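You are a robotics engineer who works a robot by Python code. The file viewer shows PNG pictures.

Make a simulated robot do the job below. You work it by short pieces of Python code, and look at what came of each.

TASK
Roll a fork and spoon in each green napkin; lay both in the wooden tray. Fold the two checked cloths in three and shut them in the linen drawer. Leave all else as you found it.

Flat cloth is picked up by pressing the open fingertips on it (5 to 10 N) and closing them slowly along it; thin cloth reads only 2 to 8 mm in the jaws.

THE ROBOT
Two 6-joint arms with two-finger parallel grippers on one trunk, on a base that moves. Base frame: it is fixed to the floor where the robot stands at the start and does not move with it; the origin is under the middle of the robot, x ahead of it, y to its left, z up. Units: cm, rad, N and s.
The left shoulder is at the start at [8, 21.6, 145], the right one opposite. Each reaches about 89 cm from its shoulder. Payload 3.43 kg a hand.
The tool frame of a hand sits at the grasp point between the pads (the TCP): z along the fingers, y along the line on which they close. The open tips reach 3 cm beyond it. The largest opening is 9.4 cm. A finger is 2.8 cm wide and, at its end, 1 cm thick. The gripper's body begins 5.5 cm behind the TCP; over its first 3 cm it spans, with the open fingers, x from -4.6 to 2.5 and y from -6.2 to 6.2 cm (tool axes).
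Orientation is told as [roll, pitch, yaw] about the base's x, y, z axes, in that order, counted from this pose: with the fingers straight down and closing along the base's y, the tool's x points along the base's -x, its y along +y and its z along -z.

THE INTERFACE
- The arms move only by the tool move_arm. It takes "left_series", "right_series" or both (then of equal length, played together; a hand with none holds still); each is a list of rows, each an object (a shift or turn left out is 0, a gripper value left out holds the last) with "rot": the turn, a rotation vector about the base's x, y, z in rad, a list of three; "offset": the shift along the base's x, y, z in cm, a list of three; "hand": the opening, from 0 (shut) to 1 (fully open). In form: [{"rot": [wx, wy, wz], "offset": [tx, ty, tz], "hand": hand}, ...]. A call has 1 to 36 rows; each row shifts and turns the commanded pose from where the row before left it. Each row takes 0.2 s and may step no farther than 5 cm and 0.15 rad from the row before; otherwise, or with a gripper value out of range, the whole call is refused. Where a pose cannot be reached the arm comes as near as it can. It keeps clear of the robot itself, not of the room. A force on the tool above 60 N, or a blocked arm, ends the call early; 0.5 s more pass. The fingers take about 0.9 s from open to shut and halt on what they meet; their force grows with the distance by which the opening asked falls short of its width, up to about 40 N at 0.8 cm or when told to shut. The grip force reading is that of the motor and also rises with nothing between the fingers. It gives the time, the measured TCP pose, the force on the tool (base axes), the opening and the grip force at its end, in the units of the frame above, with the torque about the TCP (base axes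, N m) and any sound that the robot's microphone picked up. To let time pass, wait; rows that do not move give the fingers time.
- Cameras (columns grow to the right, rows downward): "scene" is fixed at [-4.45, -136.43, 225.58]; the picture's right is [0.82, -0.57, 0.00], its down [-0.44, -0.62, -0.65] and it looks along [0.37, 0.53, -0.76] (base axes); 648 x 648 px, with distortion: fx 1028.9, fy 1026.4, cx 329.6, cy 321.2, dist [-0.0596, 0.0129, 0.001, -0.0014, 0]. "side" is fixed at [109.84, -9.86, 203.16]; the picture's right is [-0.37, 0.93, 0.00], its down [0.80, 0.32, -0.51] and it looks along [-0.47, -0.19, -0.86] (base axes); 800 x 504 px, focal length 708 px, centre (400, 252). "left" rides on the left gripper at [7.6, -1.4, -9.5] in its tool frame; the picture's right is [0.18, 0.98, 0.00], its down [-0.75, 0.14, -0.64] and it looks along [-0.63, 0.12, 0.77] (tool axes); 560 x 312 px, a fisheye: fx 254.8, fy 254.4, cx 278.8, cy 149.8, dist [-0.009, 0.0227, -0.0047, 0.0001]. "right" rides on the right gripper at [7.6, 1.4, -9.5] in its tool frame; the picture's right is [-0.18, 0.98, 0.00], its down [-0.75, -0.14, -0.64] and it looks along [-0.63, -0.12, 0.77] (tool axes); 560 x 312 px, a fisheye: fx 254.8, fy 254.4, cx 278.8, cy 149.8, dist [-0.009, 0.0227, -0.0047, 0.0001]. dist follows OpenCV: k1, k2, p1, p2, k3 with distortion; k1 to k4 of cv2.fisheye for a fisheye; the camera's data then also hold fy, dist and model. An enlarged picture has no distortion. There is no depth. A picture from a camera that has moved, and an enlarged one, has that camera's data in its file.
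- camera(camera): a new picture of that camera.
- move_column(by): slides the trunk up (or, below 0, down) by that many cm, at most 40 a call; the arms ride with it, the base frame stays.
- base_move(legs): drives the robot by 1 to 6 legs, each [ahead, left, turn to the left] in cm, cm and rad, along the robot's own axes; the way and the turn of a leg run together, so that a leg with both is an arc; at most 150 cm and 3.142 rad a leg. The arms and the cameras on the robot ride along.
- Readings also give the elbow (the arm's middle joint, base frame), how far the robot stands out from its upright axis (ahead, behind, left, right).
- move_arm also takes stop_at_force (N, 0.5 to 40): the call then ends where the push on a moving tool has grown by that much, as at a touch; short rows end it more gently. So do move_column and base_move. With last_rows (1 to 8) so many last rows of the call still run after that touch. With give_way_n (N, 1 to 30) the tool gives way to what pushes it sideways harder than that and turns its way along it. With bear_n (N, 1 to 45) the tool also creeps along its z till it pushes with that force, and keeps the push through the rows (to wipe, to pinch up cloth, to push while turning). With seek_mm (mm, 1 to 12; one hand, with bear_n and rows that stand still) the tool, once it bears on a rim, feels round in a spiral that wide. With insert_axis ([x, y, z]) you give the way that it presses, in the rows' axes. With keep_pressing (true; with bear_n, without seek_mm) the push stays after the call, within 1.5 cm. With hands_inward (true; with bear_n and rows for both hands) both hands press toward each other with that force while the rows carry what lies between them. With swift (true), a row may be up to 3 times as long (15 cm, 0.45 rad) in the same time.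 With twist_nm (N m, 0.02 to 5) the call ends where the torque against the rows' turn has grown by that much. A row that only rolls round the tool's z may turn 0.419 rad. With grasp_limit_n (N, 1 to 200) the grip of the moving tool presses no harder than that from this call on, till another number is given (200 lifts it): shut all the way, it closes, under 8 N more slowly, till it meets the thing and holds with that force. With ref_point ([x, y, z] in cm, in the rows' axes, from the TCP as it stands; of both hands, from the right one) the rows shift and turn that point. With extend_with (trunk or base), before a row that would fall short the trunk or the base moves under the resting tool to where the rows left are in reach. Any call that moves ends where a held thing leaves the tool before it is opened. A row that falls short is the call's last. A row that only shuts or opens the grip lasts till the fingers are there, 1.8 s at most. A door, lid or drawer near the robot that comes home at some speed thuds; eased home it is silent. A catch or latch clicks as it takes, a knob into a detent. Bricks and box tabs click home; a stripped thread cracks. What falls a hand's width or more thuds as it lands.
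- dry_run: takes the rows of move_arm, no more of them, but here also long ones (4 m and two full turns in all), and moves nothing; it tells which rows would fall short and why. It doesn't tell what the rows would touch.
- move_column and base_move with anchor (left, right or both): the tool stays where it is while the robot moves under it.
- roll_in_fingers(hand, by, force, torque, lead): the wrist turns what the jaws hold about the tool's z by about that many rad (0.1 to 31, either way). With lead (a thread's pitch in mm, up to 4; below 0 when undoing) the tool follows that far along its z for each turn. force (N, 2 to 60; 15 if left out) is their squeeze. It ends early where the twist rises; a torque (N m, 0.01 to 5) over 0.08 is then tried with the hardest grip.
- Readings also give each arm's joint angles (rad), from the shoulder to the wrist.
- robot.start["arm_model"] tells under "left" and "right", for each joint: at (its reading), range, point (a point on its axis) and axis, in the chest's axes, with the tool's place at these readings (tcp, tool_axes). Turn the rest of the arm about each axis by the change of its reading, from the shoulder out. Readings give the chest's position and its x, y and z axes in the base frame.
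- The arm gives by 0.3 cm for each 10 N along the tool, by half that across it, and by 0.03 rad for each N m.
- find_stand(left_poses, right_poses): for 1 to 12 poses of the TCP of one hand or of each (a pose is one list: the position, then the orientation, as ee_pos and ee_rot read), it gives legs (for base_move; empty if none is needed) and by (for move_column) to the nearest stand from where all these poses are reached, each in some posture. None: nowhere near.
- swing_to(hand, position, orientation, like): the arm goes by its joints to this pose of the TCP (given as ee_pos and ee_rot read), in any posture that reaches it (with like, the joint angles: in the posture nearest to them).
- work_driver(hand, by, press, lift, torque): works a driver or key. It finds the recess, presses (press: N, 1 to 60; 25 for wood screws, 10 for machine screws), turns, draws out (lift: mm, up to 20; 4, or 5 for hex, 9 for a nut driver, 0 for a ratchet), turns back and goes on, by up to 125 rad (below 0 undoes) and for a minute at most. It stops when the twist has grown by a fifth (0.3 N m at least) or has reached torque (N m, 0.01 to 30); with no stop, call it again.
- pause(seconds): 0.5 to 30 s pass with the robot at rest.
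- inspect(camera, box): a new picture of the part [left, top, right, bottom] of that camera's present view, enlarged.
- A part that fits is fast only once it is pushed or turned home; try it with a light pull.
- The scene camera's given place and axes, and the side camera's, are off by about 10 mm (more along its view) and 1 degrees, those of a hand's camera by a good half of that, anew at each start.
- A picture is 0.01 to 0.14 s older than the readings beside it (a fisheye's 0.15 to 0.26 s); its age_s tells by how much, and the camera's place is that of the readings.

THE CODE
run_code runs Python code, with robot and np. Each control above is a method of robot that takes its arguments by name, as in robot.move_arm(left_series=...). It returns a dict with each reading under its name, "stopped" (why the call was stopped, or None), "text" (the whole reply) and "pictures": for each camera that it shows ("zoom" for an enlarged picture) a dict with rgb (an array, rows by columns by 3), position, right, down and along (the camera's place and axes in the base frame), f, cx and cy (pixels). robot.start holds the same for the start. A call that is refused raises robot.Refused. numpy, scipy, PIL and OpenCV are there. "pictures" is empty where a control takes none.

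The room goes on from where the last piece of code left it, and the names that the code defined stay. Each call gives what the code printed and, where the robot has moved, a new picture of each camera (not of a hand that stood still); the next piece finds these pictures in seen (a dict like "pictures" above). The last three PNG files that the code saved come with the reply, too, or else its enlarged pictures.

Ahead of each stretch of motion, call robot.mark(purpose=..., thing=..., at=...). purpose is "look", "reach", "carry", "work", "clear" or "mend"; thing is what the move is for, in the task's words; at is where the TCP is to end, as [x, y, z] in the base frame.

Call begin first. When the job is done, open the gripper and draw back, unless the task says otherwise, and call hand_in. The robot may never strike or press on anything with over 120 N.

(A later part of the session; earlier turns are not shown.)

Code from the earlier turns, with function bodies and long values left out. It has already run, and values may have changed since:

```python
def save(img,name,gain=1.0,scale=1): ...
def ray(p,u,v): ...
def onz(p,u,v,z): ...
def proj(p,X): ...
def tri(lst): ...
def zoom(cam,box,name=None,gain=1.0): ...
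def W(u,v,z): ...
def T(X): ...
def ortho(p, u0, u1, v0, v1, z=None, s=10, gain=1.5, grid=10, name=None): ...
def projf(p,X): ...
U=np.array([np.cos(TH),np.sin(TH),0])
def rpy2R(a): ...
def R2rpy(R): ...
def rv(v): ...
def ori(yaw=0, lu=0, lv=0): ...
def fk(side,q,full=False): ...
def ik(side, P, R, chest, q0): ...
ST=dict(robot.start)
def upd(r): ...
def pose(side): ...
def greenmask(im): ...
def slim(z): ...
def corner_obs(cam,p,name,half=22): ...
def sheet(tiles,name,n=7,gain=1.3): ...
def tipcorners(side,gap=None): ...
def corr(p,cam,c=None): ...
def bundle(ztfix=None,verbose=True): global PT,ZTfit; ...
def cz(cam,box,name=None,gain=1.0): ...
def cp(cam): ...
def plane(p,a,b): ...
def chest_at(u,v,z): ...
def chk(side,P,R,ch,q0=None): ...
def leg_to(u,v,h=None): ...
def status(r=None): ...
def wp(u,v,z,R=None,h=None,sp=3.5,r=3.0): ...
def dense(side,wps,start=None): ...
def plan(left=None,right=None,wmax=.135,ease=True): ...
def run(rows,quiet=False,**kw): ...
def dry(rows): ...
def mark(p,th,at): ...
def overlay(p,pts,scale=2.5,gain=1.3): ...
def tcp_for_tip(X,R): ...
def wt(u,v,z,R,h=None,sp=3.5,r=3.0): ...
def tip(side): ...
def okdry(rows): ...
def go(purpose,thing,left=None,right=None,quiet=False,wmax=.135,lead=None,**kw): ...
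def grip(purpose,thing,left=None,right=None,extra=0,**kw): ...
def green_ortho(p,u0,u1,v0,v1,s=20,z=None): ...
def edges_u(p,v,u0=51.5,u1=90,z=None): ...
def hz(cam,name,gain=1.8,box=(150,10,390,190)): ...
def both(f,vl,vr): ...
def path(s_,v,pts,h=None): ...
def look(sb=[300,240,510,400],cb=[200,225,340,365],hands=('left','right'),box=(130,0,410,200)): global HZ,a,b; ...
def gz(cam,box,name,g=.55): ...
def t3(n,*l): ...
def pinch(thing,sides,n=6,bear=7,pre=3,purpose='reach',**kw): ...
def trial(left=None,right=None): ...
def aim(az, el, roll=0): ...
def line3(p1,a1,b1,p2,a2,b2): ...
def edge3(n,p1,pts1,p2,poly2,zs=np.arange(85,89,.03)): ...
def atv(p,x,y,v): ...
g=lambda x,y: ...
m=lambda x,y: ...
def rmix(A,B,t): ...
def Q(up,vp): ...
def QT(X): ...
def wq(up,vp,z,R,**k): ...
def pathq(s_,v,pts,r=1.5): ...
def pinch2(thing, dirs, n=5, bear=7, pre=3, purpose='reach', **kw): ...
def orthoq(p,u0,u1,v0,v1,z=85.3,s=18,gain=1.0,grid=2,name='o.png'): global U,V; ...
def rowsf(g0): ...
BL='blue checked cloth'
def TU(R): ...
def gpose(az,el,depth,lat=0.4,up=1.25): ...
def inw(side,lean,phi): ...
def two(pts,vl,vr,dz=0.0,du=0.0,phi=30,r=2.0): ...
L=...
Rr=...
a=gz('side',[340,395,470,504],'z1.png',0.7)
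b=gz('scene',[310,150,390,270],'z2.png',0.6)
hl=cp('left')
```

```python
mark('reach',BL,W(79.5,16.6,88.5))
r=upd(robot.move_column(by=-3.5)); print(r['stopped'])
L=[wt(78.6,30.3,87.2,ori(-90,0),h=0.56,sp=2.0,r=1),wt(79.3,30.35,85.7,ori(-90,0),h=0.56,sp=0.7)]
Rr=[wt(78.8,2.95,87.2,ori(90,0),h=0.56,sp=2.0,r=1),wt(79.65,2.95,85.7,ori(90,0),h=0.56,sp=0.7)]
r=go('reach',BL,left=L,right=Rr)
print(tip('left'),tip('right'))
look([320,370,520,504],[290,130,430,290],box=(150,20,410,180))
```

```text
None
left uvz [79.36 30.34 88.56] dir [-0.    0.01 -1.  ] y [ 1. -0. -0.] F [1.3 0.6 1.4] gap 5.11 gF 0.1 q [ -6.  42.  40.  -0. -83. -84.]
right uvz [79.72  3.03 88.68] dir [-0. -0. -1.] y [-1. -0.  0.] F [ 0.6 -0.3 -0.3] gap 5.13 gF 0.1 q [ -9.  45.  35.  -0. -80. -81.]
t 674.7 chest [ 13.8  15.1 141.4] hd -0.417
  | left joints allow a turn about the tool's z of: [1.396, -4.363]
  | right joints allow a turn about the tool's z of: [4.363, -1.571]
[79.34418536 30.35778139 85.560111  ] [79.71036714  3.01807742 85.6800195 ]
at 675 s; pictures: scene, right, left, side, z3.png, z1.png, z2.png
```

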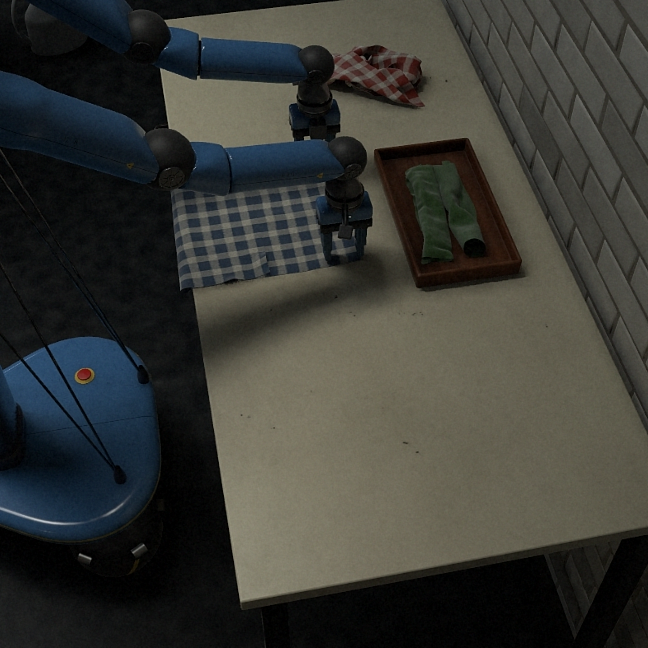

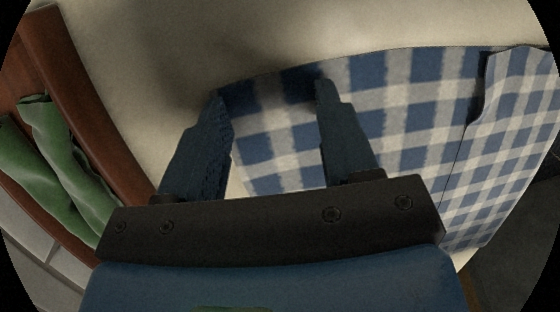

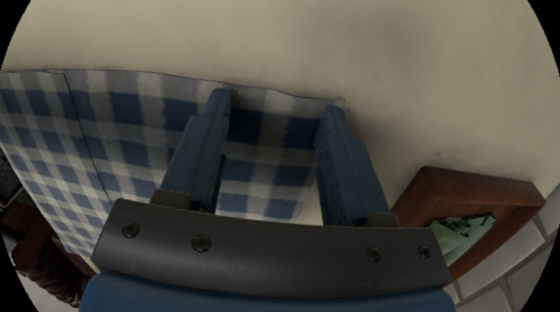

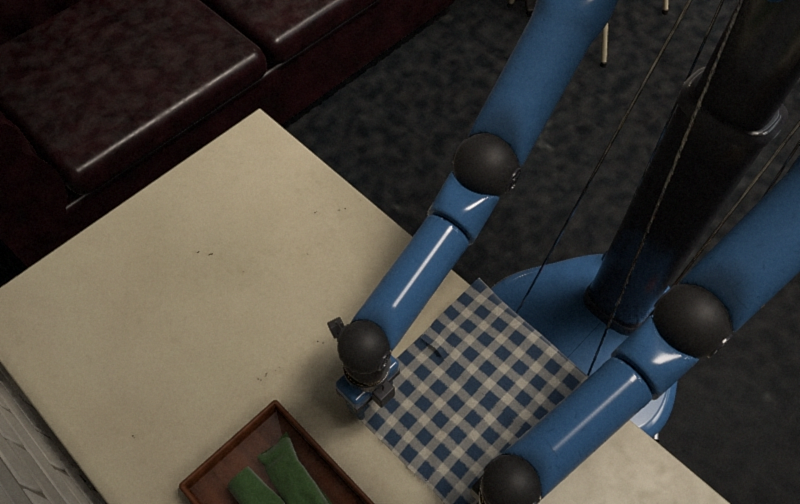

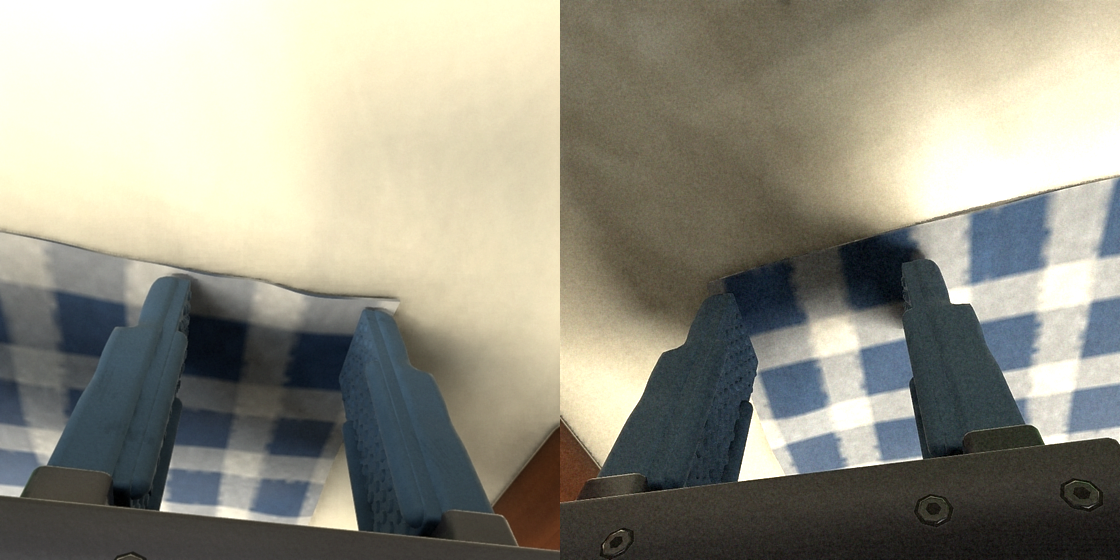

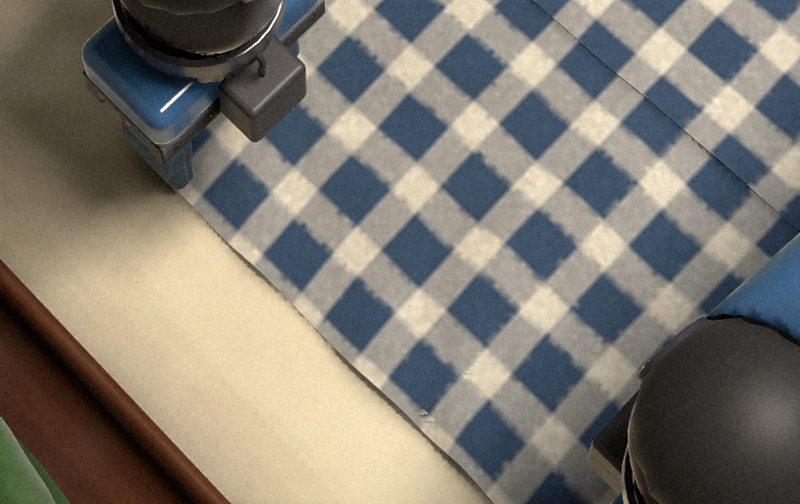

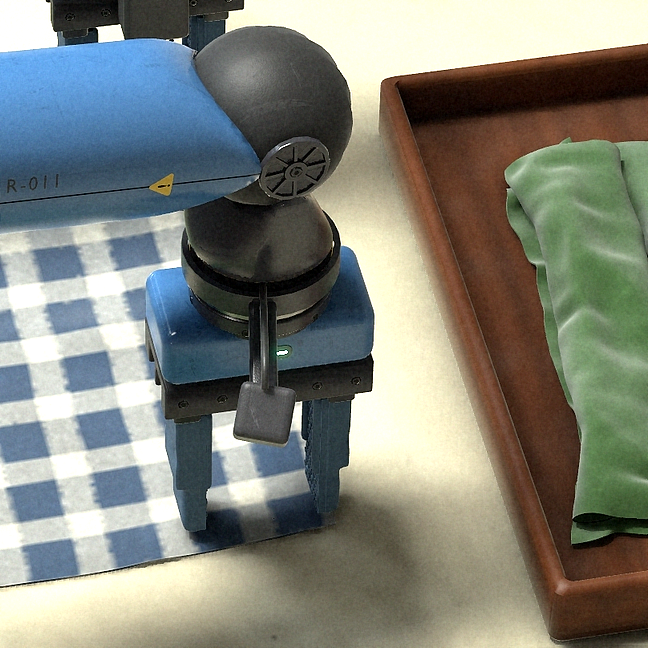

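```python
print(T(onz(HZ['left'],400,301,85.2)),T(onz(HZ['left'],330,428,85.2)))
print(T(onz(HZ['right'],722-560,279,85.2)),T(onz(HZ['right'],775-560,432,85.2)))
for s in ('left','right'):
    R=pose(s)[1]; tp=W(*tip(s)); g=ST[s+'_finger_gap']
    sg=1 if R[:,1]@U>0 else -1
    print(s,projf(HZ[s],tp+R[:,1]*sg*g/2+R[:,0]*1.3),projf(HZ[s],tp-R[:,1]*sg*g/2+R[:,0]*1.3))
```

```text
[83.07023555 31.90787839 85.2       ] [82.35666096 26.24145303 85.2       ]
[82.64487703  1.28691845 85.2       ] [82.81237568  8.15545171 85.2       ]
left [[362.69321398 307.84401861]] [[192.317112   279.29033875]]
right [[174.92821451 296.83201455]] [[339.28590365 268.56564656]]
at 675 s; pictures: none, as the robot has not moved
```

```python
hr=gz('right',[190,70,250,120],'z4.png',0.45)
```

```text
at 675 s; pictures: z4.png
```

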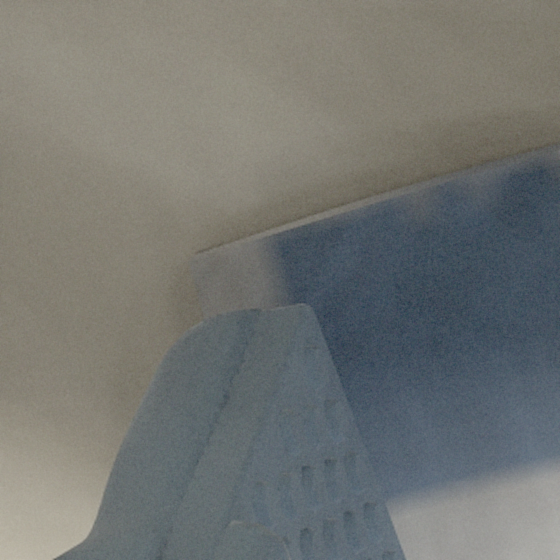

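```python
r=pinch2(BL,{'left':np.array([-1.0,0,0]),'right':np.array([-1.0,0,0])},n=10,bear=8,pre=4,grasp_limit_n=12)
print(tip('left'),tip('right'))
look([320,370,520,504],[280,130,420,290],box=(150,20,410,180))
```

```text
left uvz [76.93 30.35 88.18] dir [ 0.    0.01 -1.  ] y [1. 0. 0.] F [1.5 1.1 8.9] gap 0.76 gF 3.7 q [ -7.  36.  51.  -0. -87. -83.]
right uvz [77.14  2.99 88.18] dir [ 0.  0. -1.] y [-1. -0. -0.] F [0.7 0.6 7.1] gap 1.29 gF 9.8 q [-10.  37.  48.   0. -85. -81.]
t 678.6 chest [ 13.5  15.1 141.4] hd -0.418
  | left_mean force: [2.39, 0.12, 7.44]
  | right_mean force: [2.76, -0.67, 8.63]
  | left joints allow a turn about the tool's z of: [1.396, -4.363]
  | right joints allow a turn about the tool's z of: [4.363, -1.571]
[76.93444402 30.37194277 85.1800795 ] [77.15326427  2.99018138 85.1800135 ]
at 679 s; pictures: scene, right, left, side, z3.png, z1.png, z2.png
```

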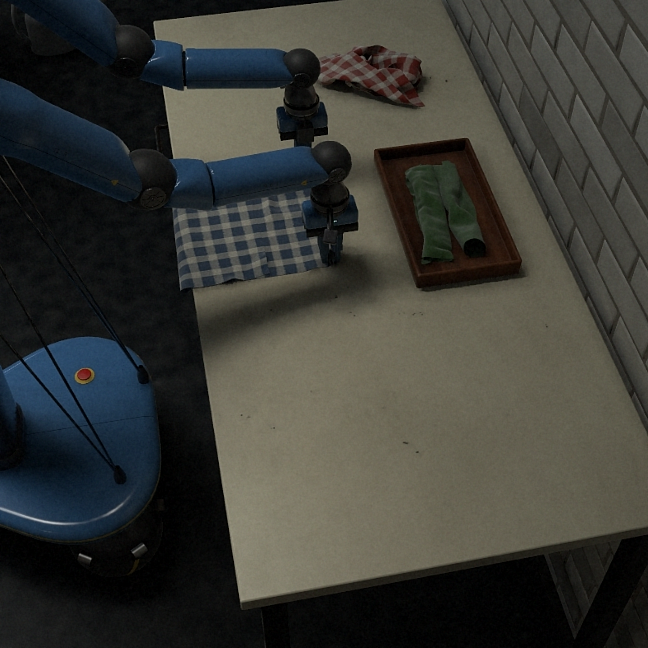

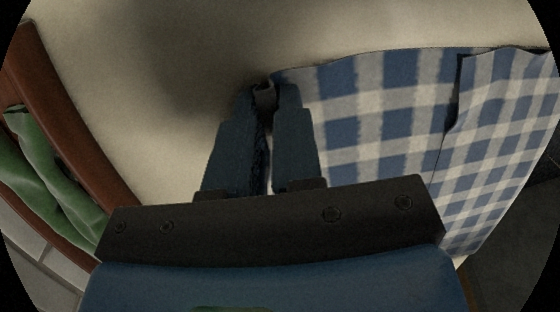

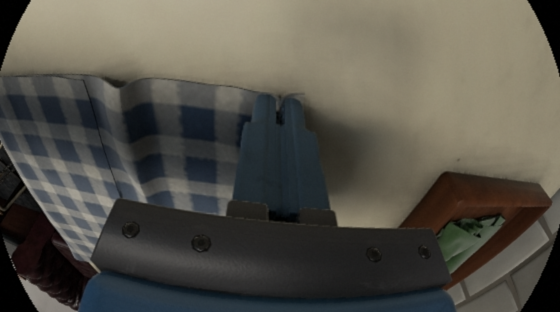

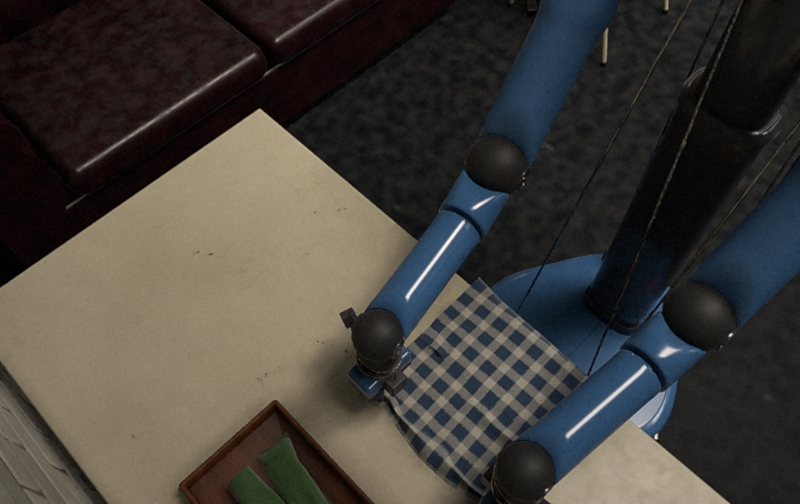

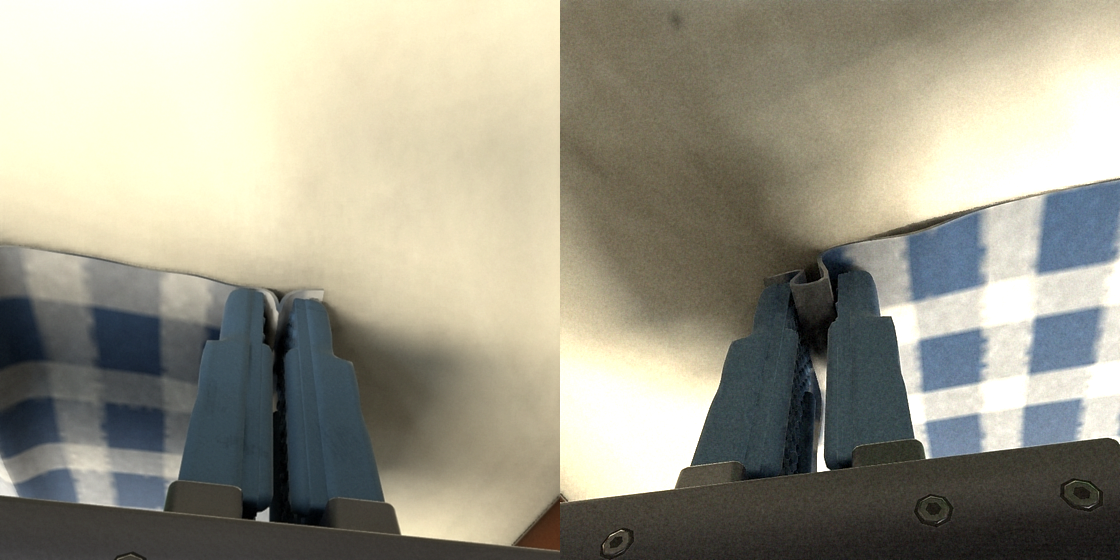

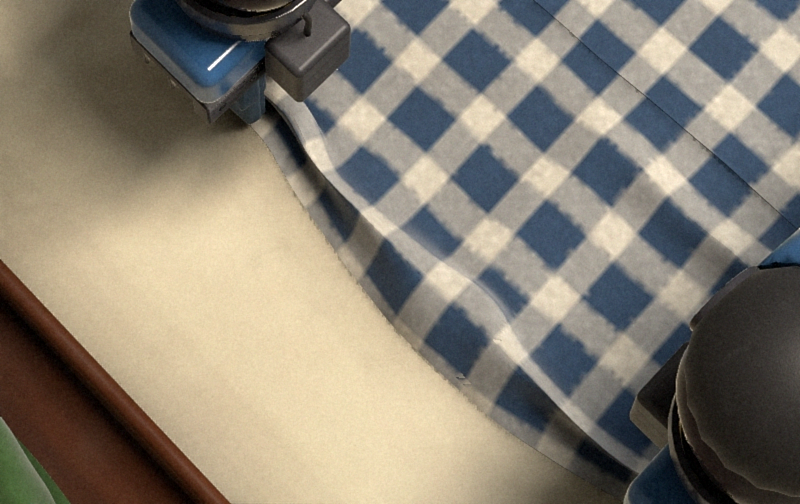

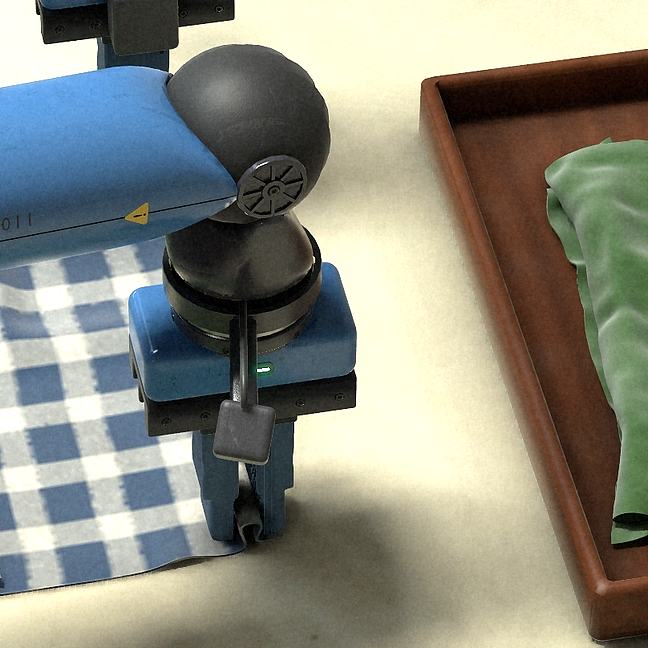

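```python
rows=[{'hand':0.0}]*4
r=upd(robot.move_arm(left_series=rows,right_series=rows,bear_n=4,grasp_limit_n=18)); status()
look([320,370,520,504],[280,130,420,290],box=(200,40,360,160))
```

```text
left uvz [76.9  30.36 88.18] dir [ 0.    0.01 -1.  ] y [1. 0. 0.] F [2.2 0.1 4.9] gap 0.28 gF 16.6 q [ -7.  36.  51.  -0. -87. -83.]
right uvz [77.16  2.98 88.19] dir [ 0.  0. -1.] y [-1. -0.  0.] F [1.7 0.9 3.4] gap 1.22 gF 15.4 q [-10.  37.  48.   0. -85. -81.]
t 680.2 chest [ 13.6  15.1 141.4] hd -0.417
at 680 s; pictures: scene, side, z3.png, z1.png, z2.png
```

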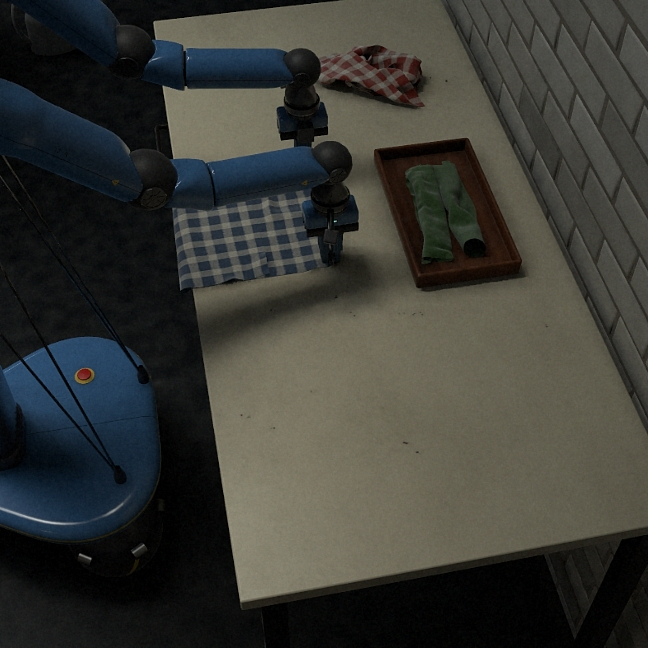

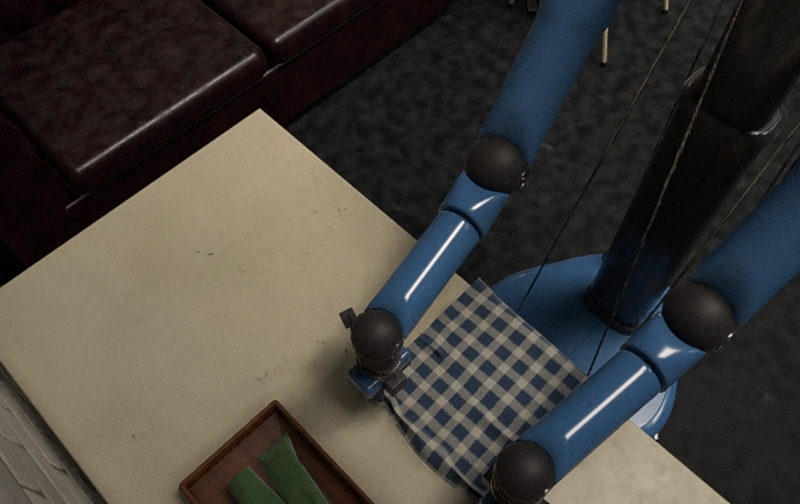

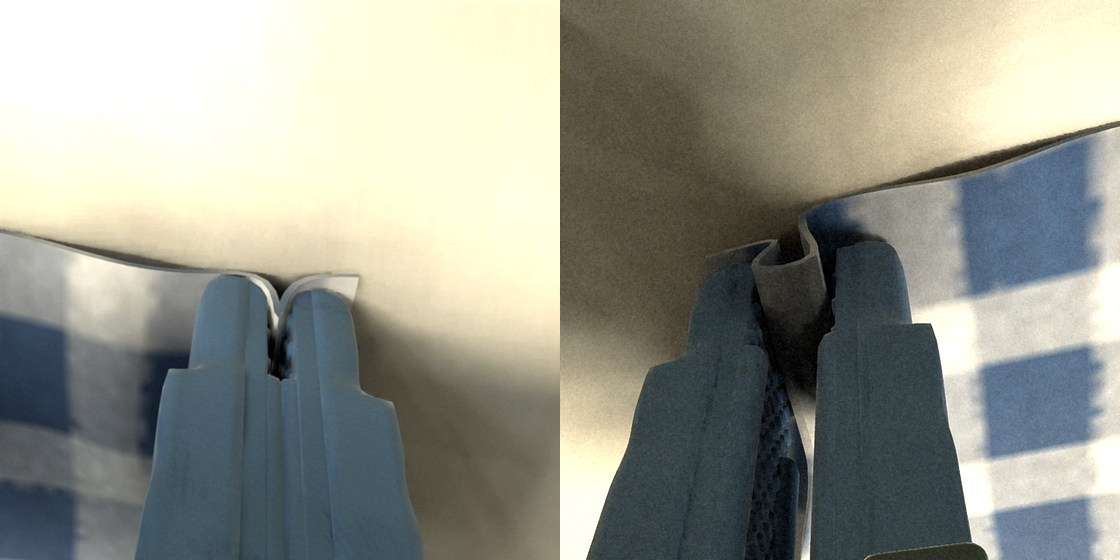

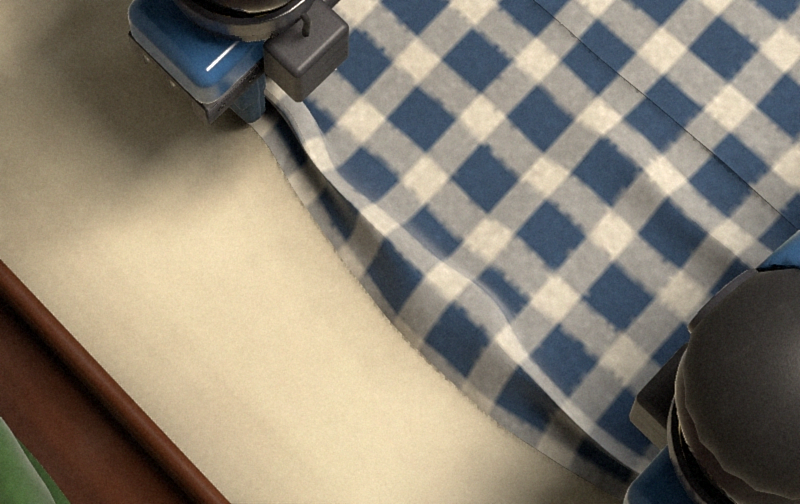

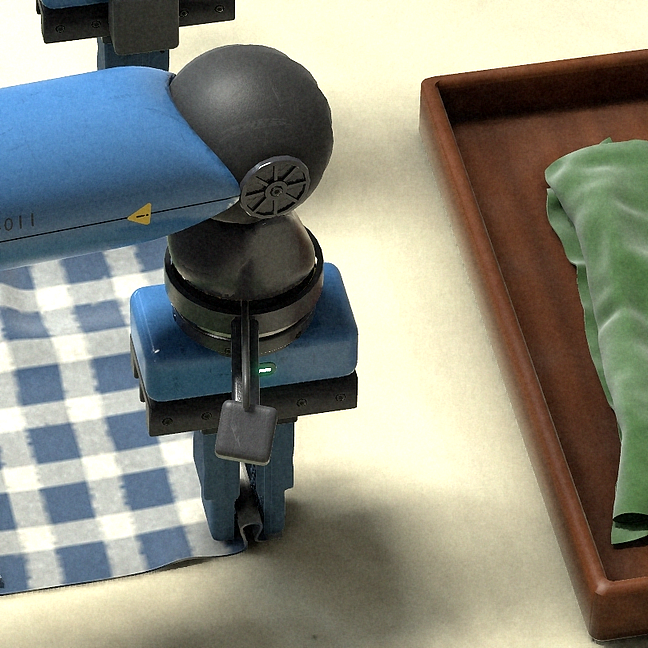

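```python
def two2(pts,vl,vr,dl=(0,0),dr=(0,0),r=1.5):
    L=[];Rr=[]
    for p in pts:
        u,z,l,s=p[:4]; h=p[4] if len(p)>4 else None
        L.append(wt(u+dl[0],vl,z+dl[1],ori(-90,l),h=h,sp=s,r=r)); Rr.append(wt(u+dr[0],vr,z+dr[1],ori(90,l),h=h,sp=s,r=r))
    return L,Rr
L,Rr=two2([(76.5,87.2,0,0.8),(74.0,90.8,4,1.2)],30.3,2.9)
r=go('work',BL,left=L,right=Rr)
look([320,330,560,504],[240,120,400,290],box=(150,20,410,180))
```

```text
left uvz [73.74 30.27 93.51] dir [ 0.06  0.   -1.  ] y [1.   0.   0.06] F [ 2.5  1.8 -0.6] gap 0.28 gF 17.0 q [ -7.  26.  76.  -1. -99. -83.]
right uvz [73.7   2.85 93.58] dir [ 0.07 -0.   -1.  ] y [-1.    0.   -0.07] F [2.9 0.9 0.7] gap 1.22 gF 15.3 q [-11.  27.  76.  -1. -99. -79.]
t 682.3 chest [ 13.8  15.1 141.4] hd -0.417
  | left joints allow a turn about the tool's z of: [1.571, -4.363]
  | right joints allow a turn about the tool's z of: [4.363, -1.571]
at 682 s; pictures: scene, right, left, side, z3.png, z1.png, z2.png
```

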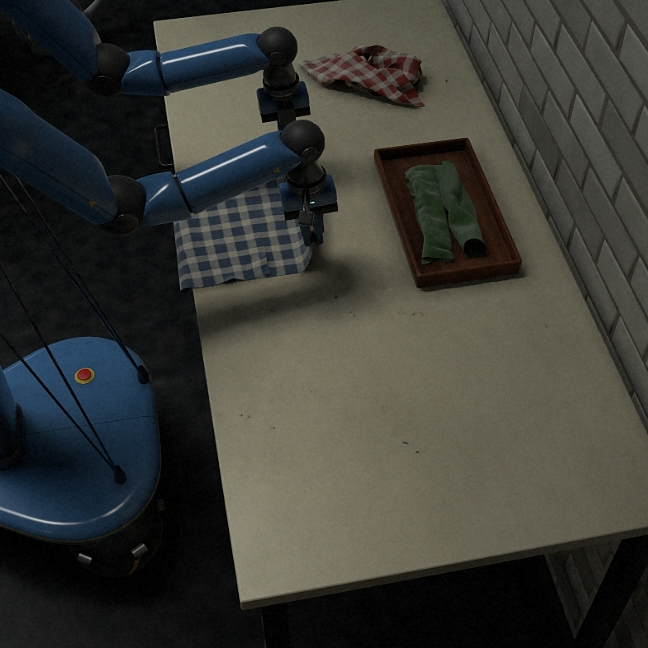

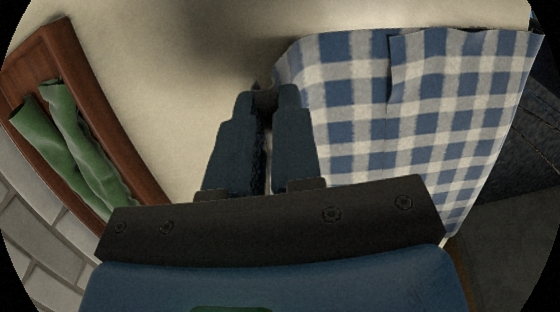

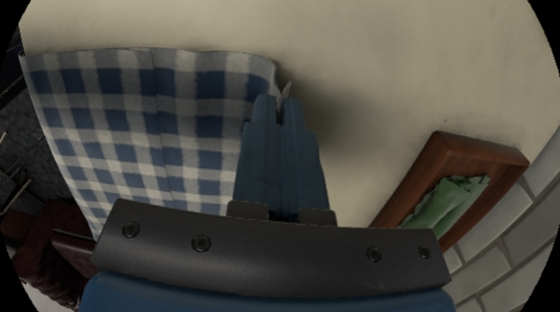

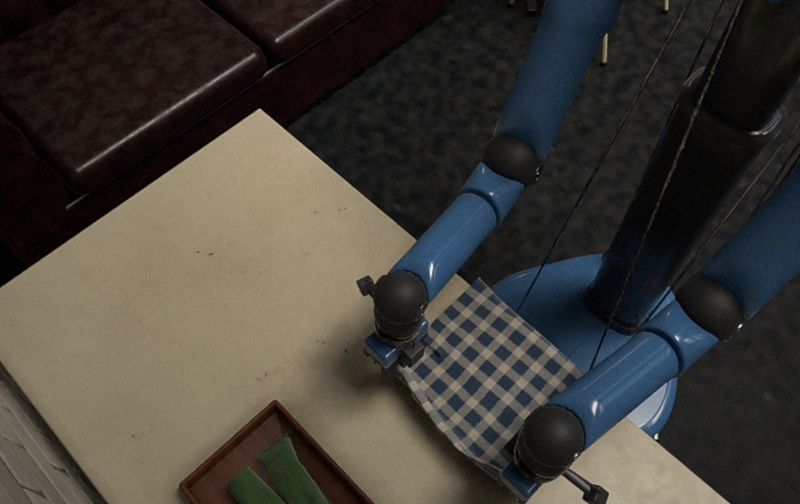

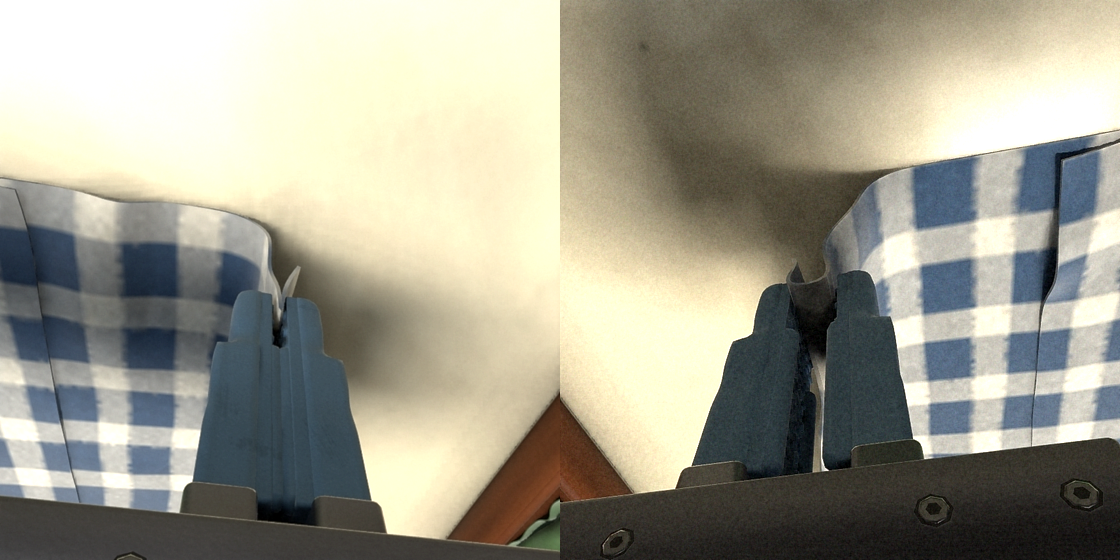

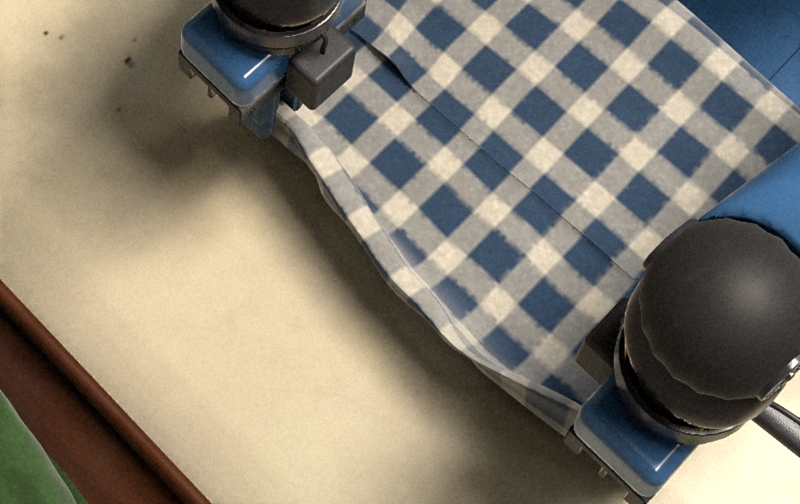

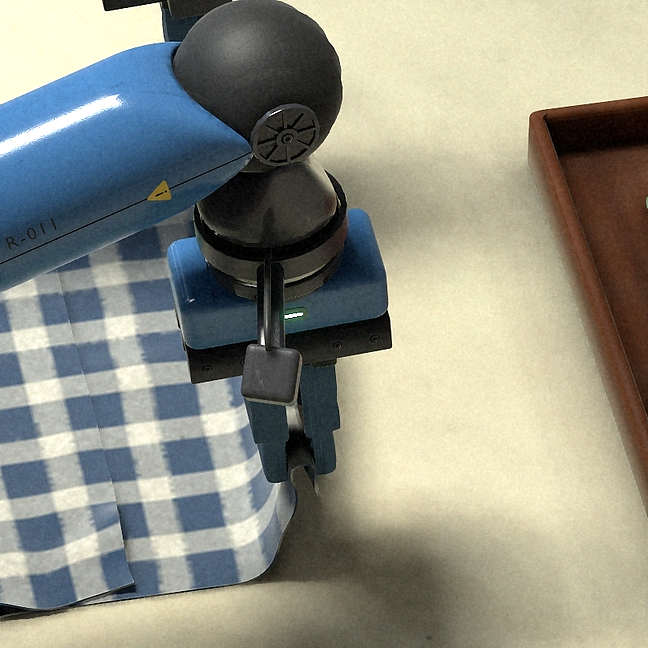

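```python
L,Rr=two2([(70.5,93.8,9,1.6),(65.5,94.8,15,1.6),(60.5,92.8,21,1.5),(56.5,88.6,26,1.0)],30.0,2.3,r=2)
r=go('work',BL,left=L,right=Rr)
print(tip('left'),tip('right'))
look([400,250,660,450],[140,120,320,310],box=(110,0,450,200))
o=ortho(a,42,74,-4,36,z=86.0,s=18,gain=1.8,grid=2,name='o2.png')
```

```text
left uvz [55.11 30.01 91.31] dir [ 0.44 -0.   -0.9 ] y [ 0.9  -0.    0.44] F [0.9 0.9 0.7] gap 0.25 gF 17.1 q [-15. -16. 120.  -6. -78. -75.]
right uvz [55.17  2.37 91.32] dir [ 0.44  0.   -0.9 ] y [-0.9  -0.   -0.44] F [ 2.3  2.4 -0.4] gap 1.22 gF 15.6 q [-20. -15. 119.  -8. -80. -71.]
t 686.3 chest [ 13.7  15.1 141.4] hd -0.417
  | left joints allow a turn about the tool's z of: [1.571, -4.189]
  | right joints allow a turn about the tool's z of: [4.189, -1.745]
[56.44310535 30.00150629 88.62051739] [56.48778971  2.37629679 88.62390527]
at 687 s; pictures: scene, right, left, side, z1.png, z2.png, o2.png
```

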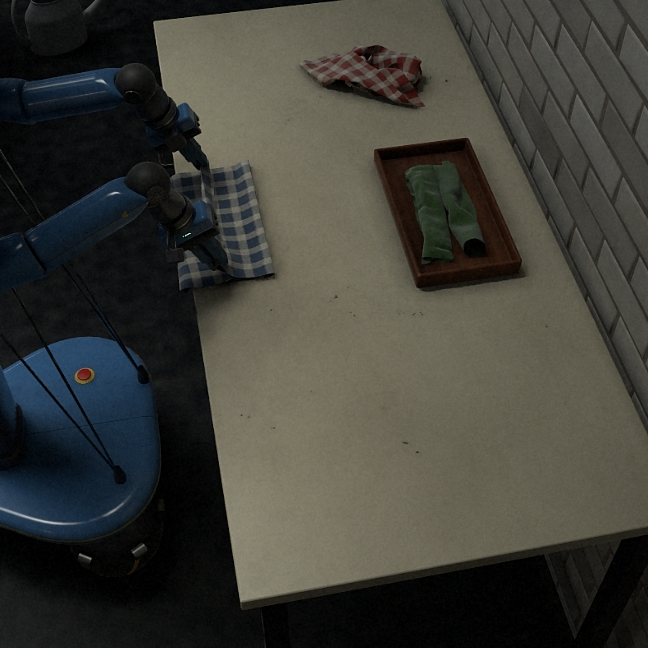

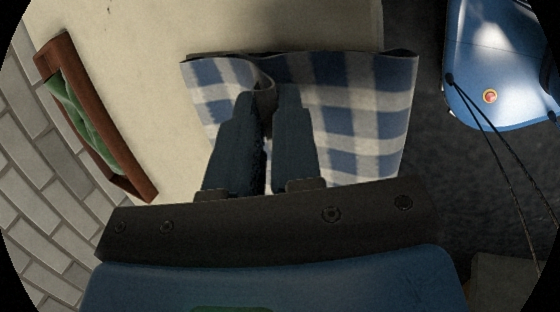

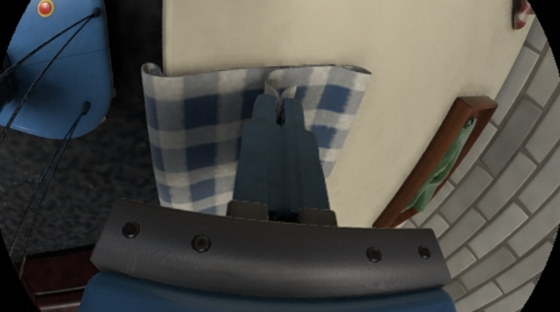

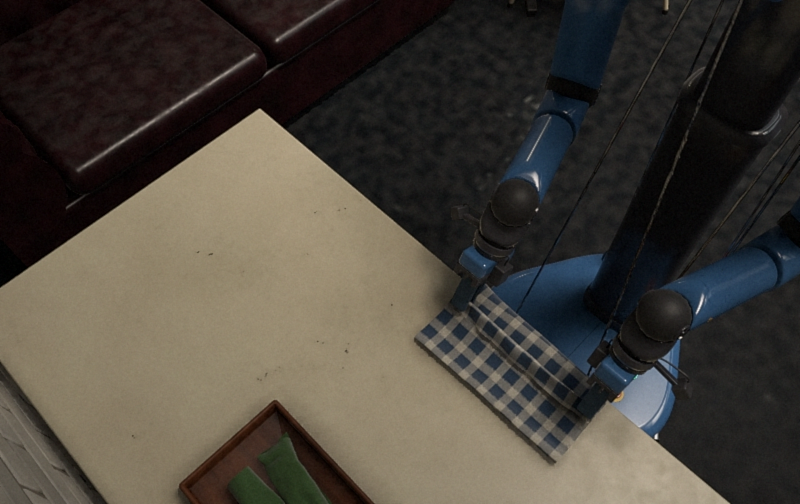

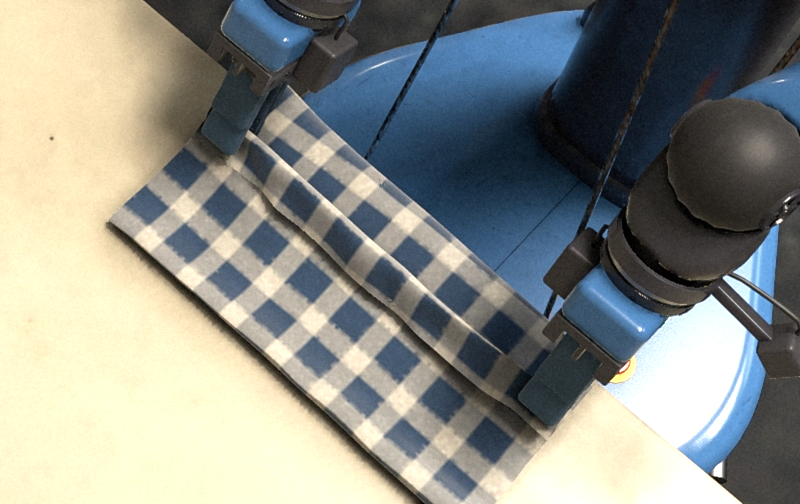

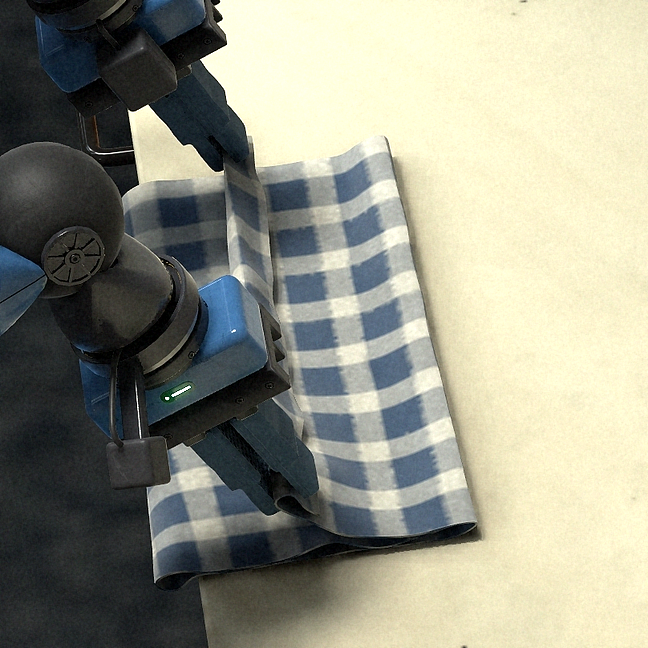

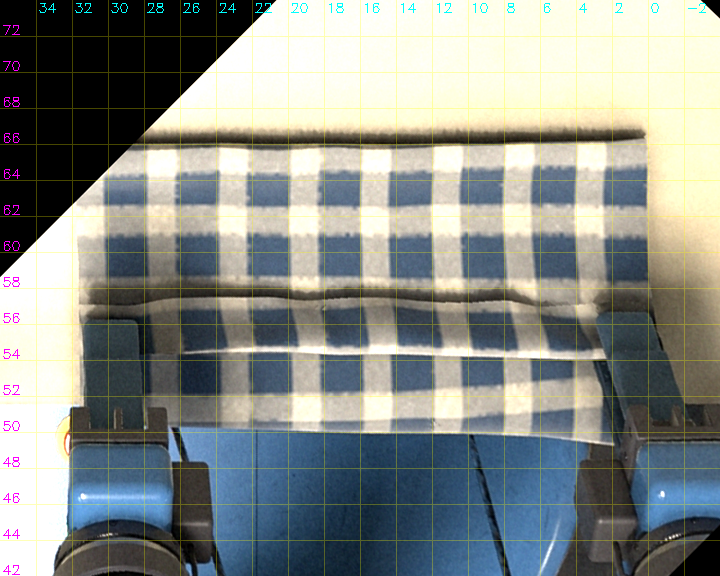

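```python
L=[wt(55.6,30.0,87.0,ori(-90,16),h=0.0,sp=0.7,r=0.2),wt(55.4,30.0,86.9,ori(-90,15),h=0.19,sp=0.07,r=0.1),wt(51.5,30.0,86.7,ori(-90,12),h=0.19,sp=0.7,r=0.5),wt(47.0,30.0,86.7,ori(-90,12),h=0.19,sp=0.8,r=1),wt(45.5,30.0,91,ori(-90,14),h=0.3,sp=1.3)]
Rr=[wt(55.4,2.2,87.0,ori(90,16),h=0.0,sp=0.7,r=0.2),wt(55.2,2.2,86.9,ori(90,15),h=0.22,sp=0.07,r=0.1),wt(51.3,2.1,86.7,ori(90,12),h=0.22,sp=0.7,r=0.5),wt(46.8,2.0,86.7,ori(90,12),h=0.22,sp=0.8,r=1),wt(45.5,2.0,91,ori(90,14),h=0.3,sp=1.3)]
r=go('work',BL,left=L,right=Rr)
look([400,250,660,450],[140,120,320,310],box=(110,0,450,200))
o=ortho(a,42,74,-4,36,z=85.8,s=18,gain=1.8,grid=2,name='o2.png')
```

```text
left uvz [44.79 30.07 93.87] dir [ 0.24 -0.   -0.97] y [0.97 0.   0.24] F [1.1 1.4 1.1] gap 2.83 gF 0.0 q [-20. -25. 134.  -5. -95. -71.]
right uvz [44.86  1.99 93.85] dir [ 0.25 -0.01 -0.97] y [-0.97  0.   -0.25] F [ 3.   0.8 -0.2] gap 2.71 gF 0.1 q [-25. -24. 133.  -6. -96. -66.]
t 691.5 chest [ 13.7  15.1 141.4] hd -0.417
  | left joints allow a turn about the tool's z of: [1.745, -4.189]
  | right joints allow a turn about the tool's z of: [4.014, -1.745]
at 691 s; pictures: scene, right, left, side, z1.png, z2.png, o2.png
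```

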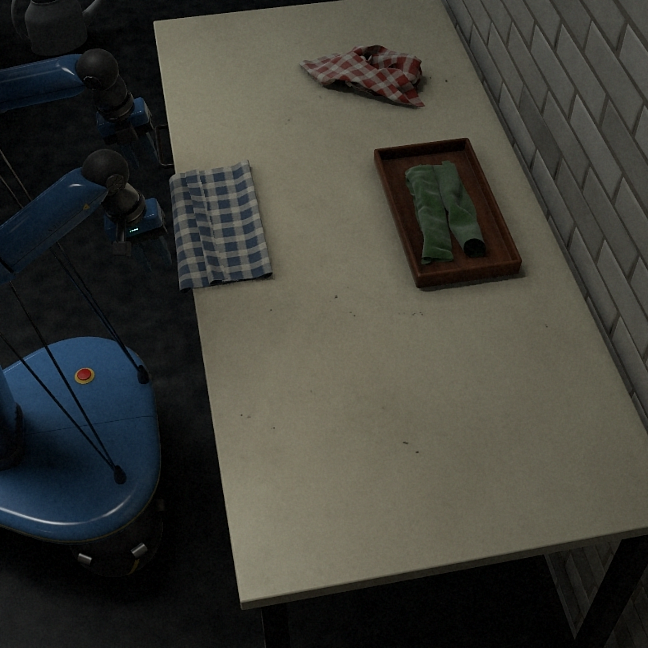

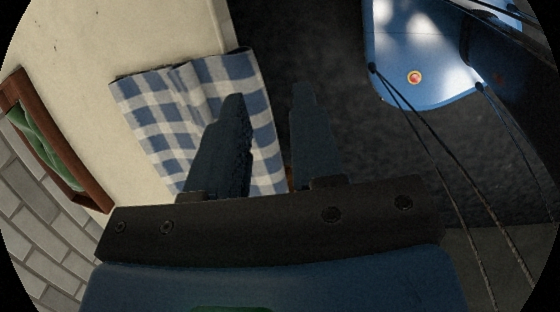

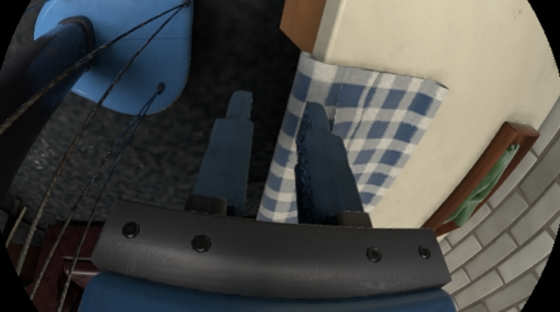

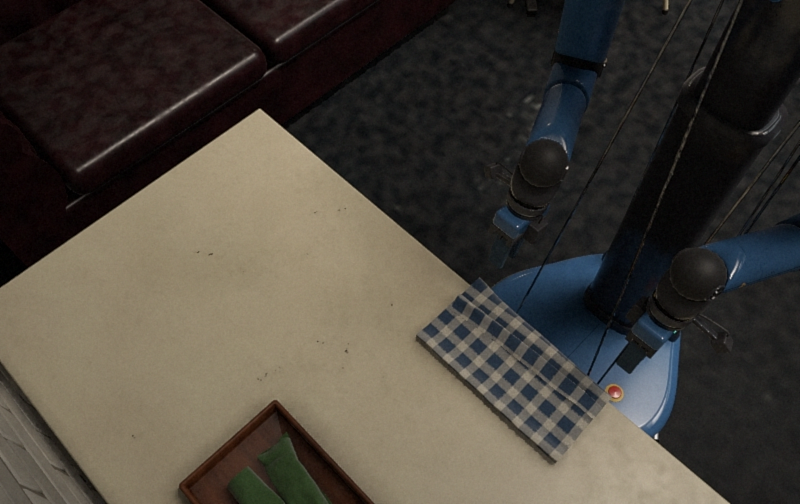

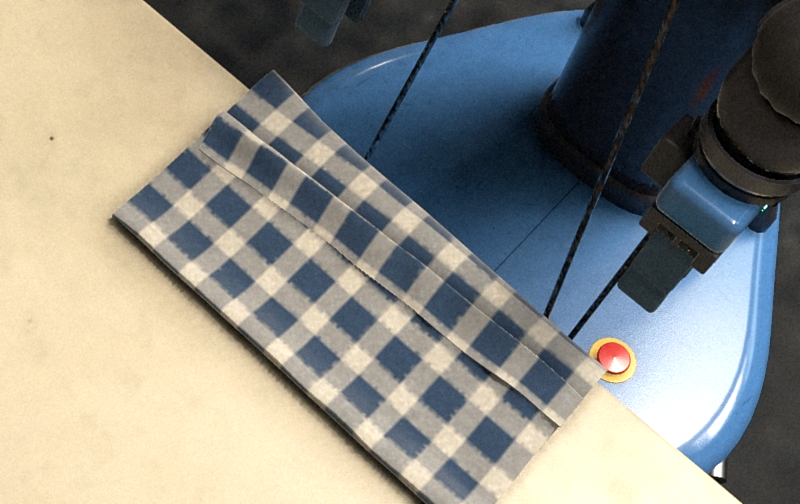

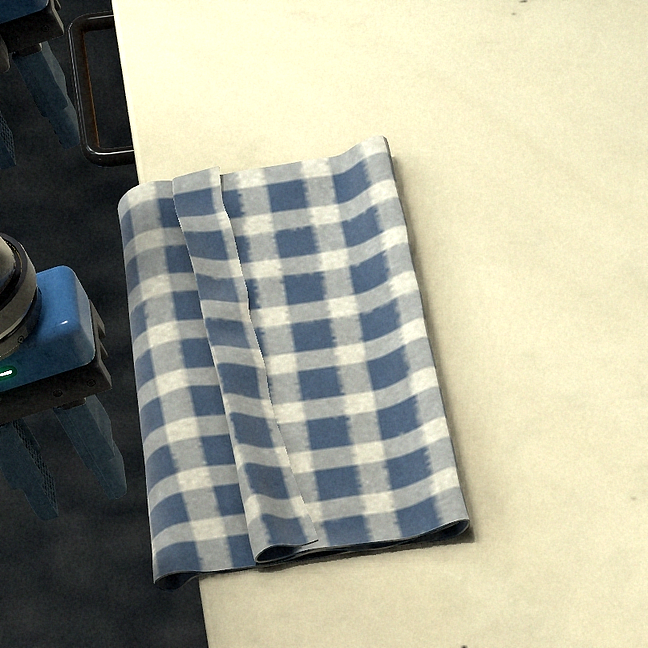

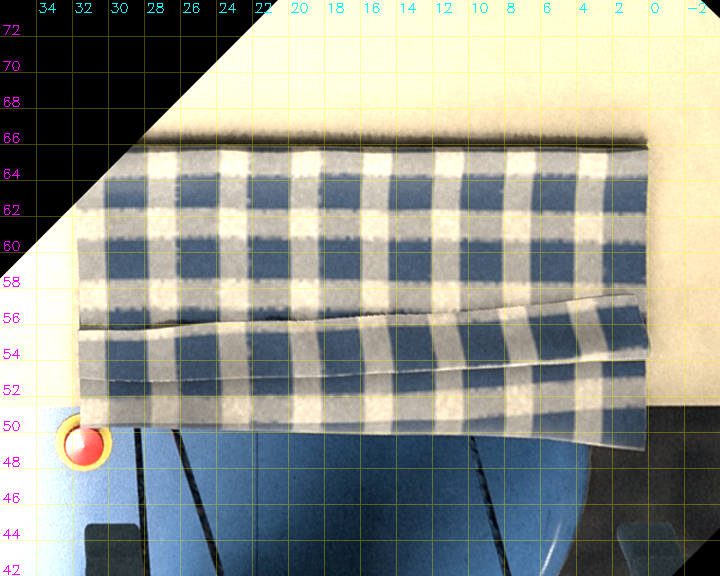

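```python
t3('right hem corner',(b,317,541),(a,200,146))
t3('left hem corner',(b,220,167),(a,558,427))
t3('right fold top',(b,254,555),(a,222,114))
t3('far fold right',(b,470,523),(a,113,215))
a2=gz('side',[440,270,560,390],'z1.png',0.7)
b2=gz('scene',[172,250,232,300],'z2.png',0.5)
hl=gz('left',[270,20,400,130],'z3.png',0.6)
```

```text
right hem corner [57.5  0.7 85.8] [0.07, 0.07]
left hem corner [55.8 31.6 85.8] [0.0, 0.0]
right fold top [54.2  0.1 85.8] [0.18, 0.18]
far fold right [65.8  0.1 86.1] [0.02, 0.02]
at 691 s; pictures: z1.png, z2.png, z3.png
```

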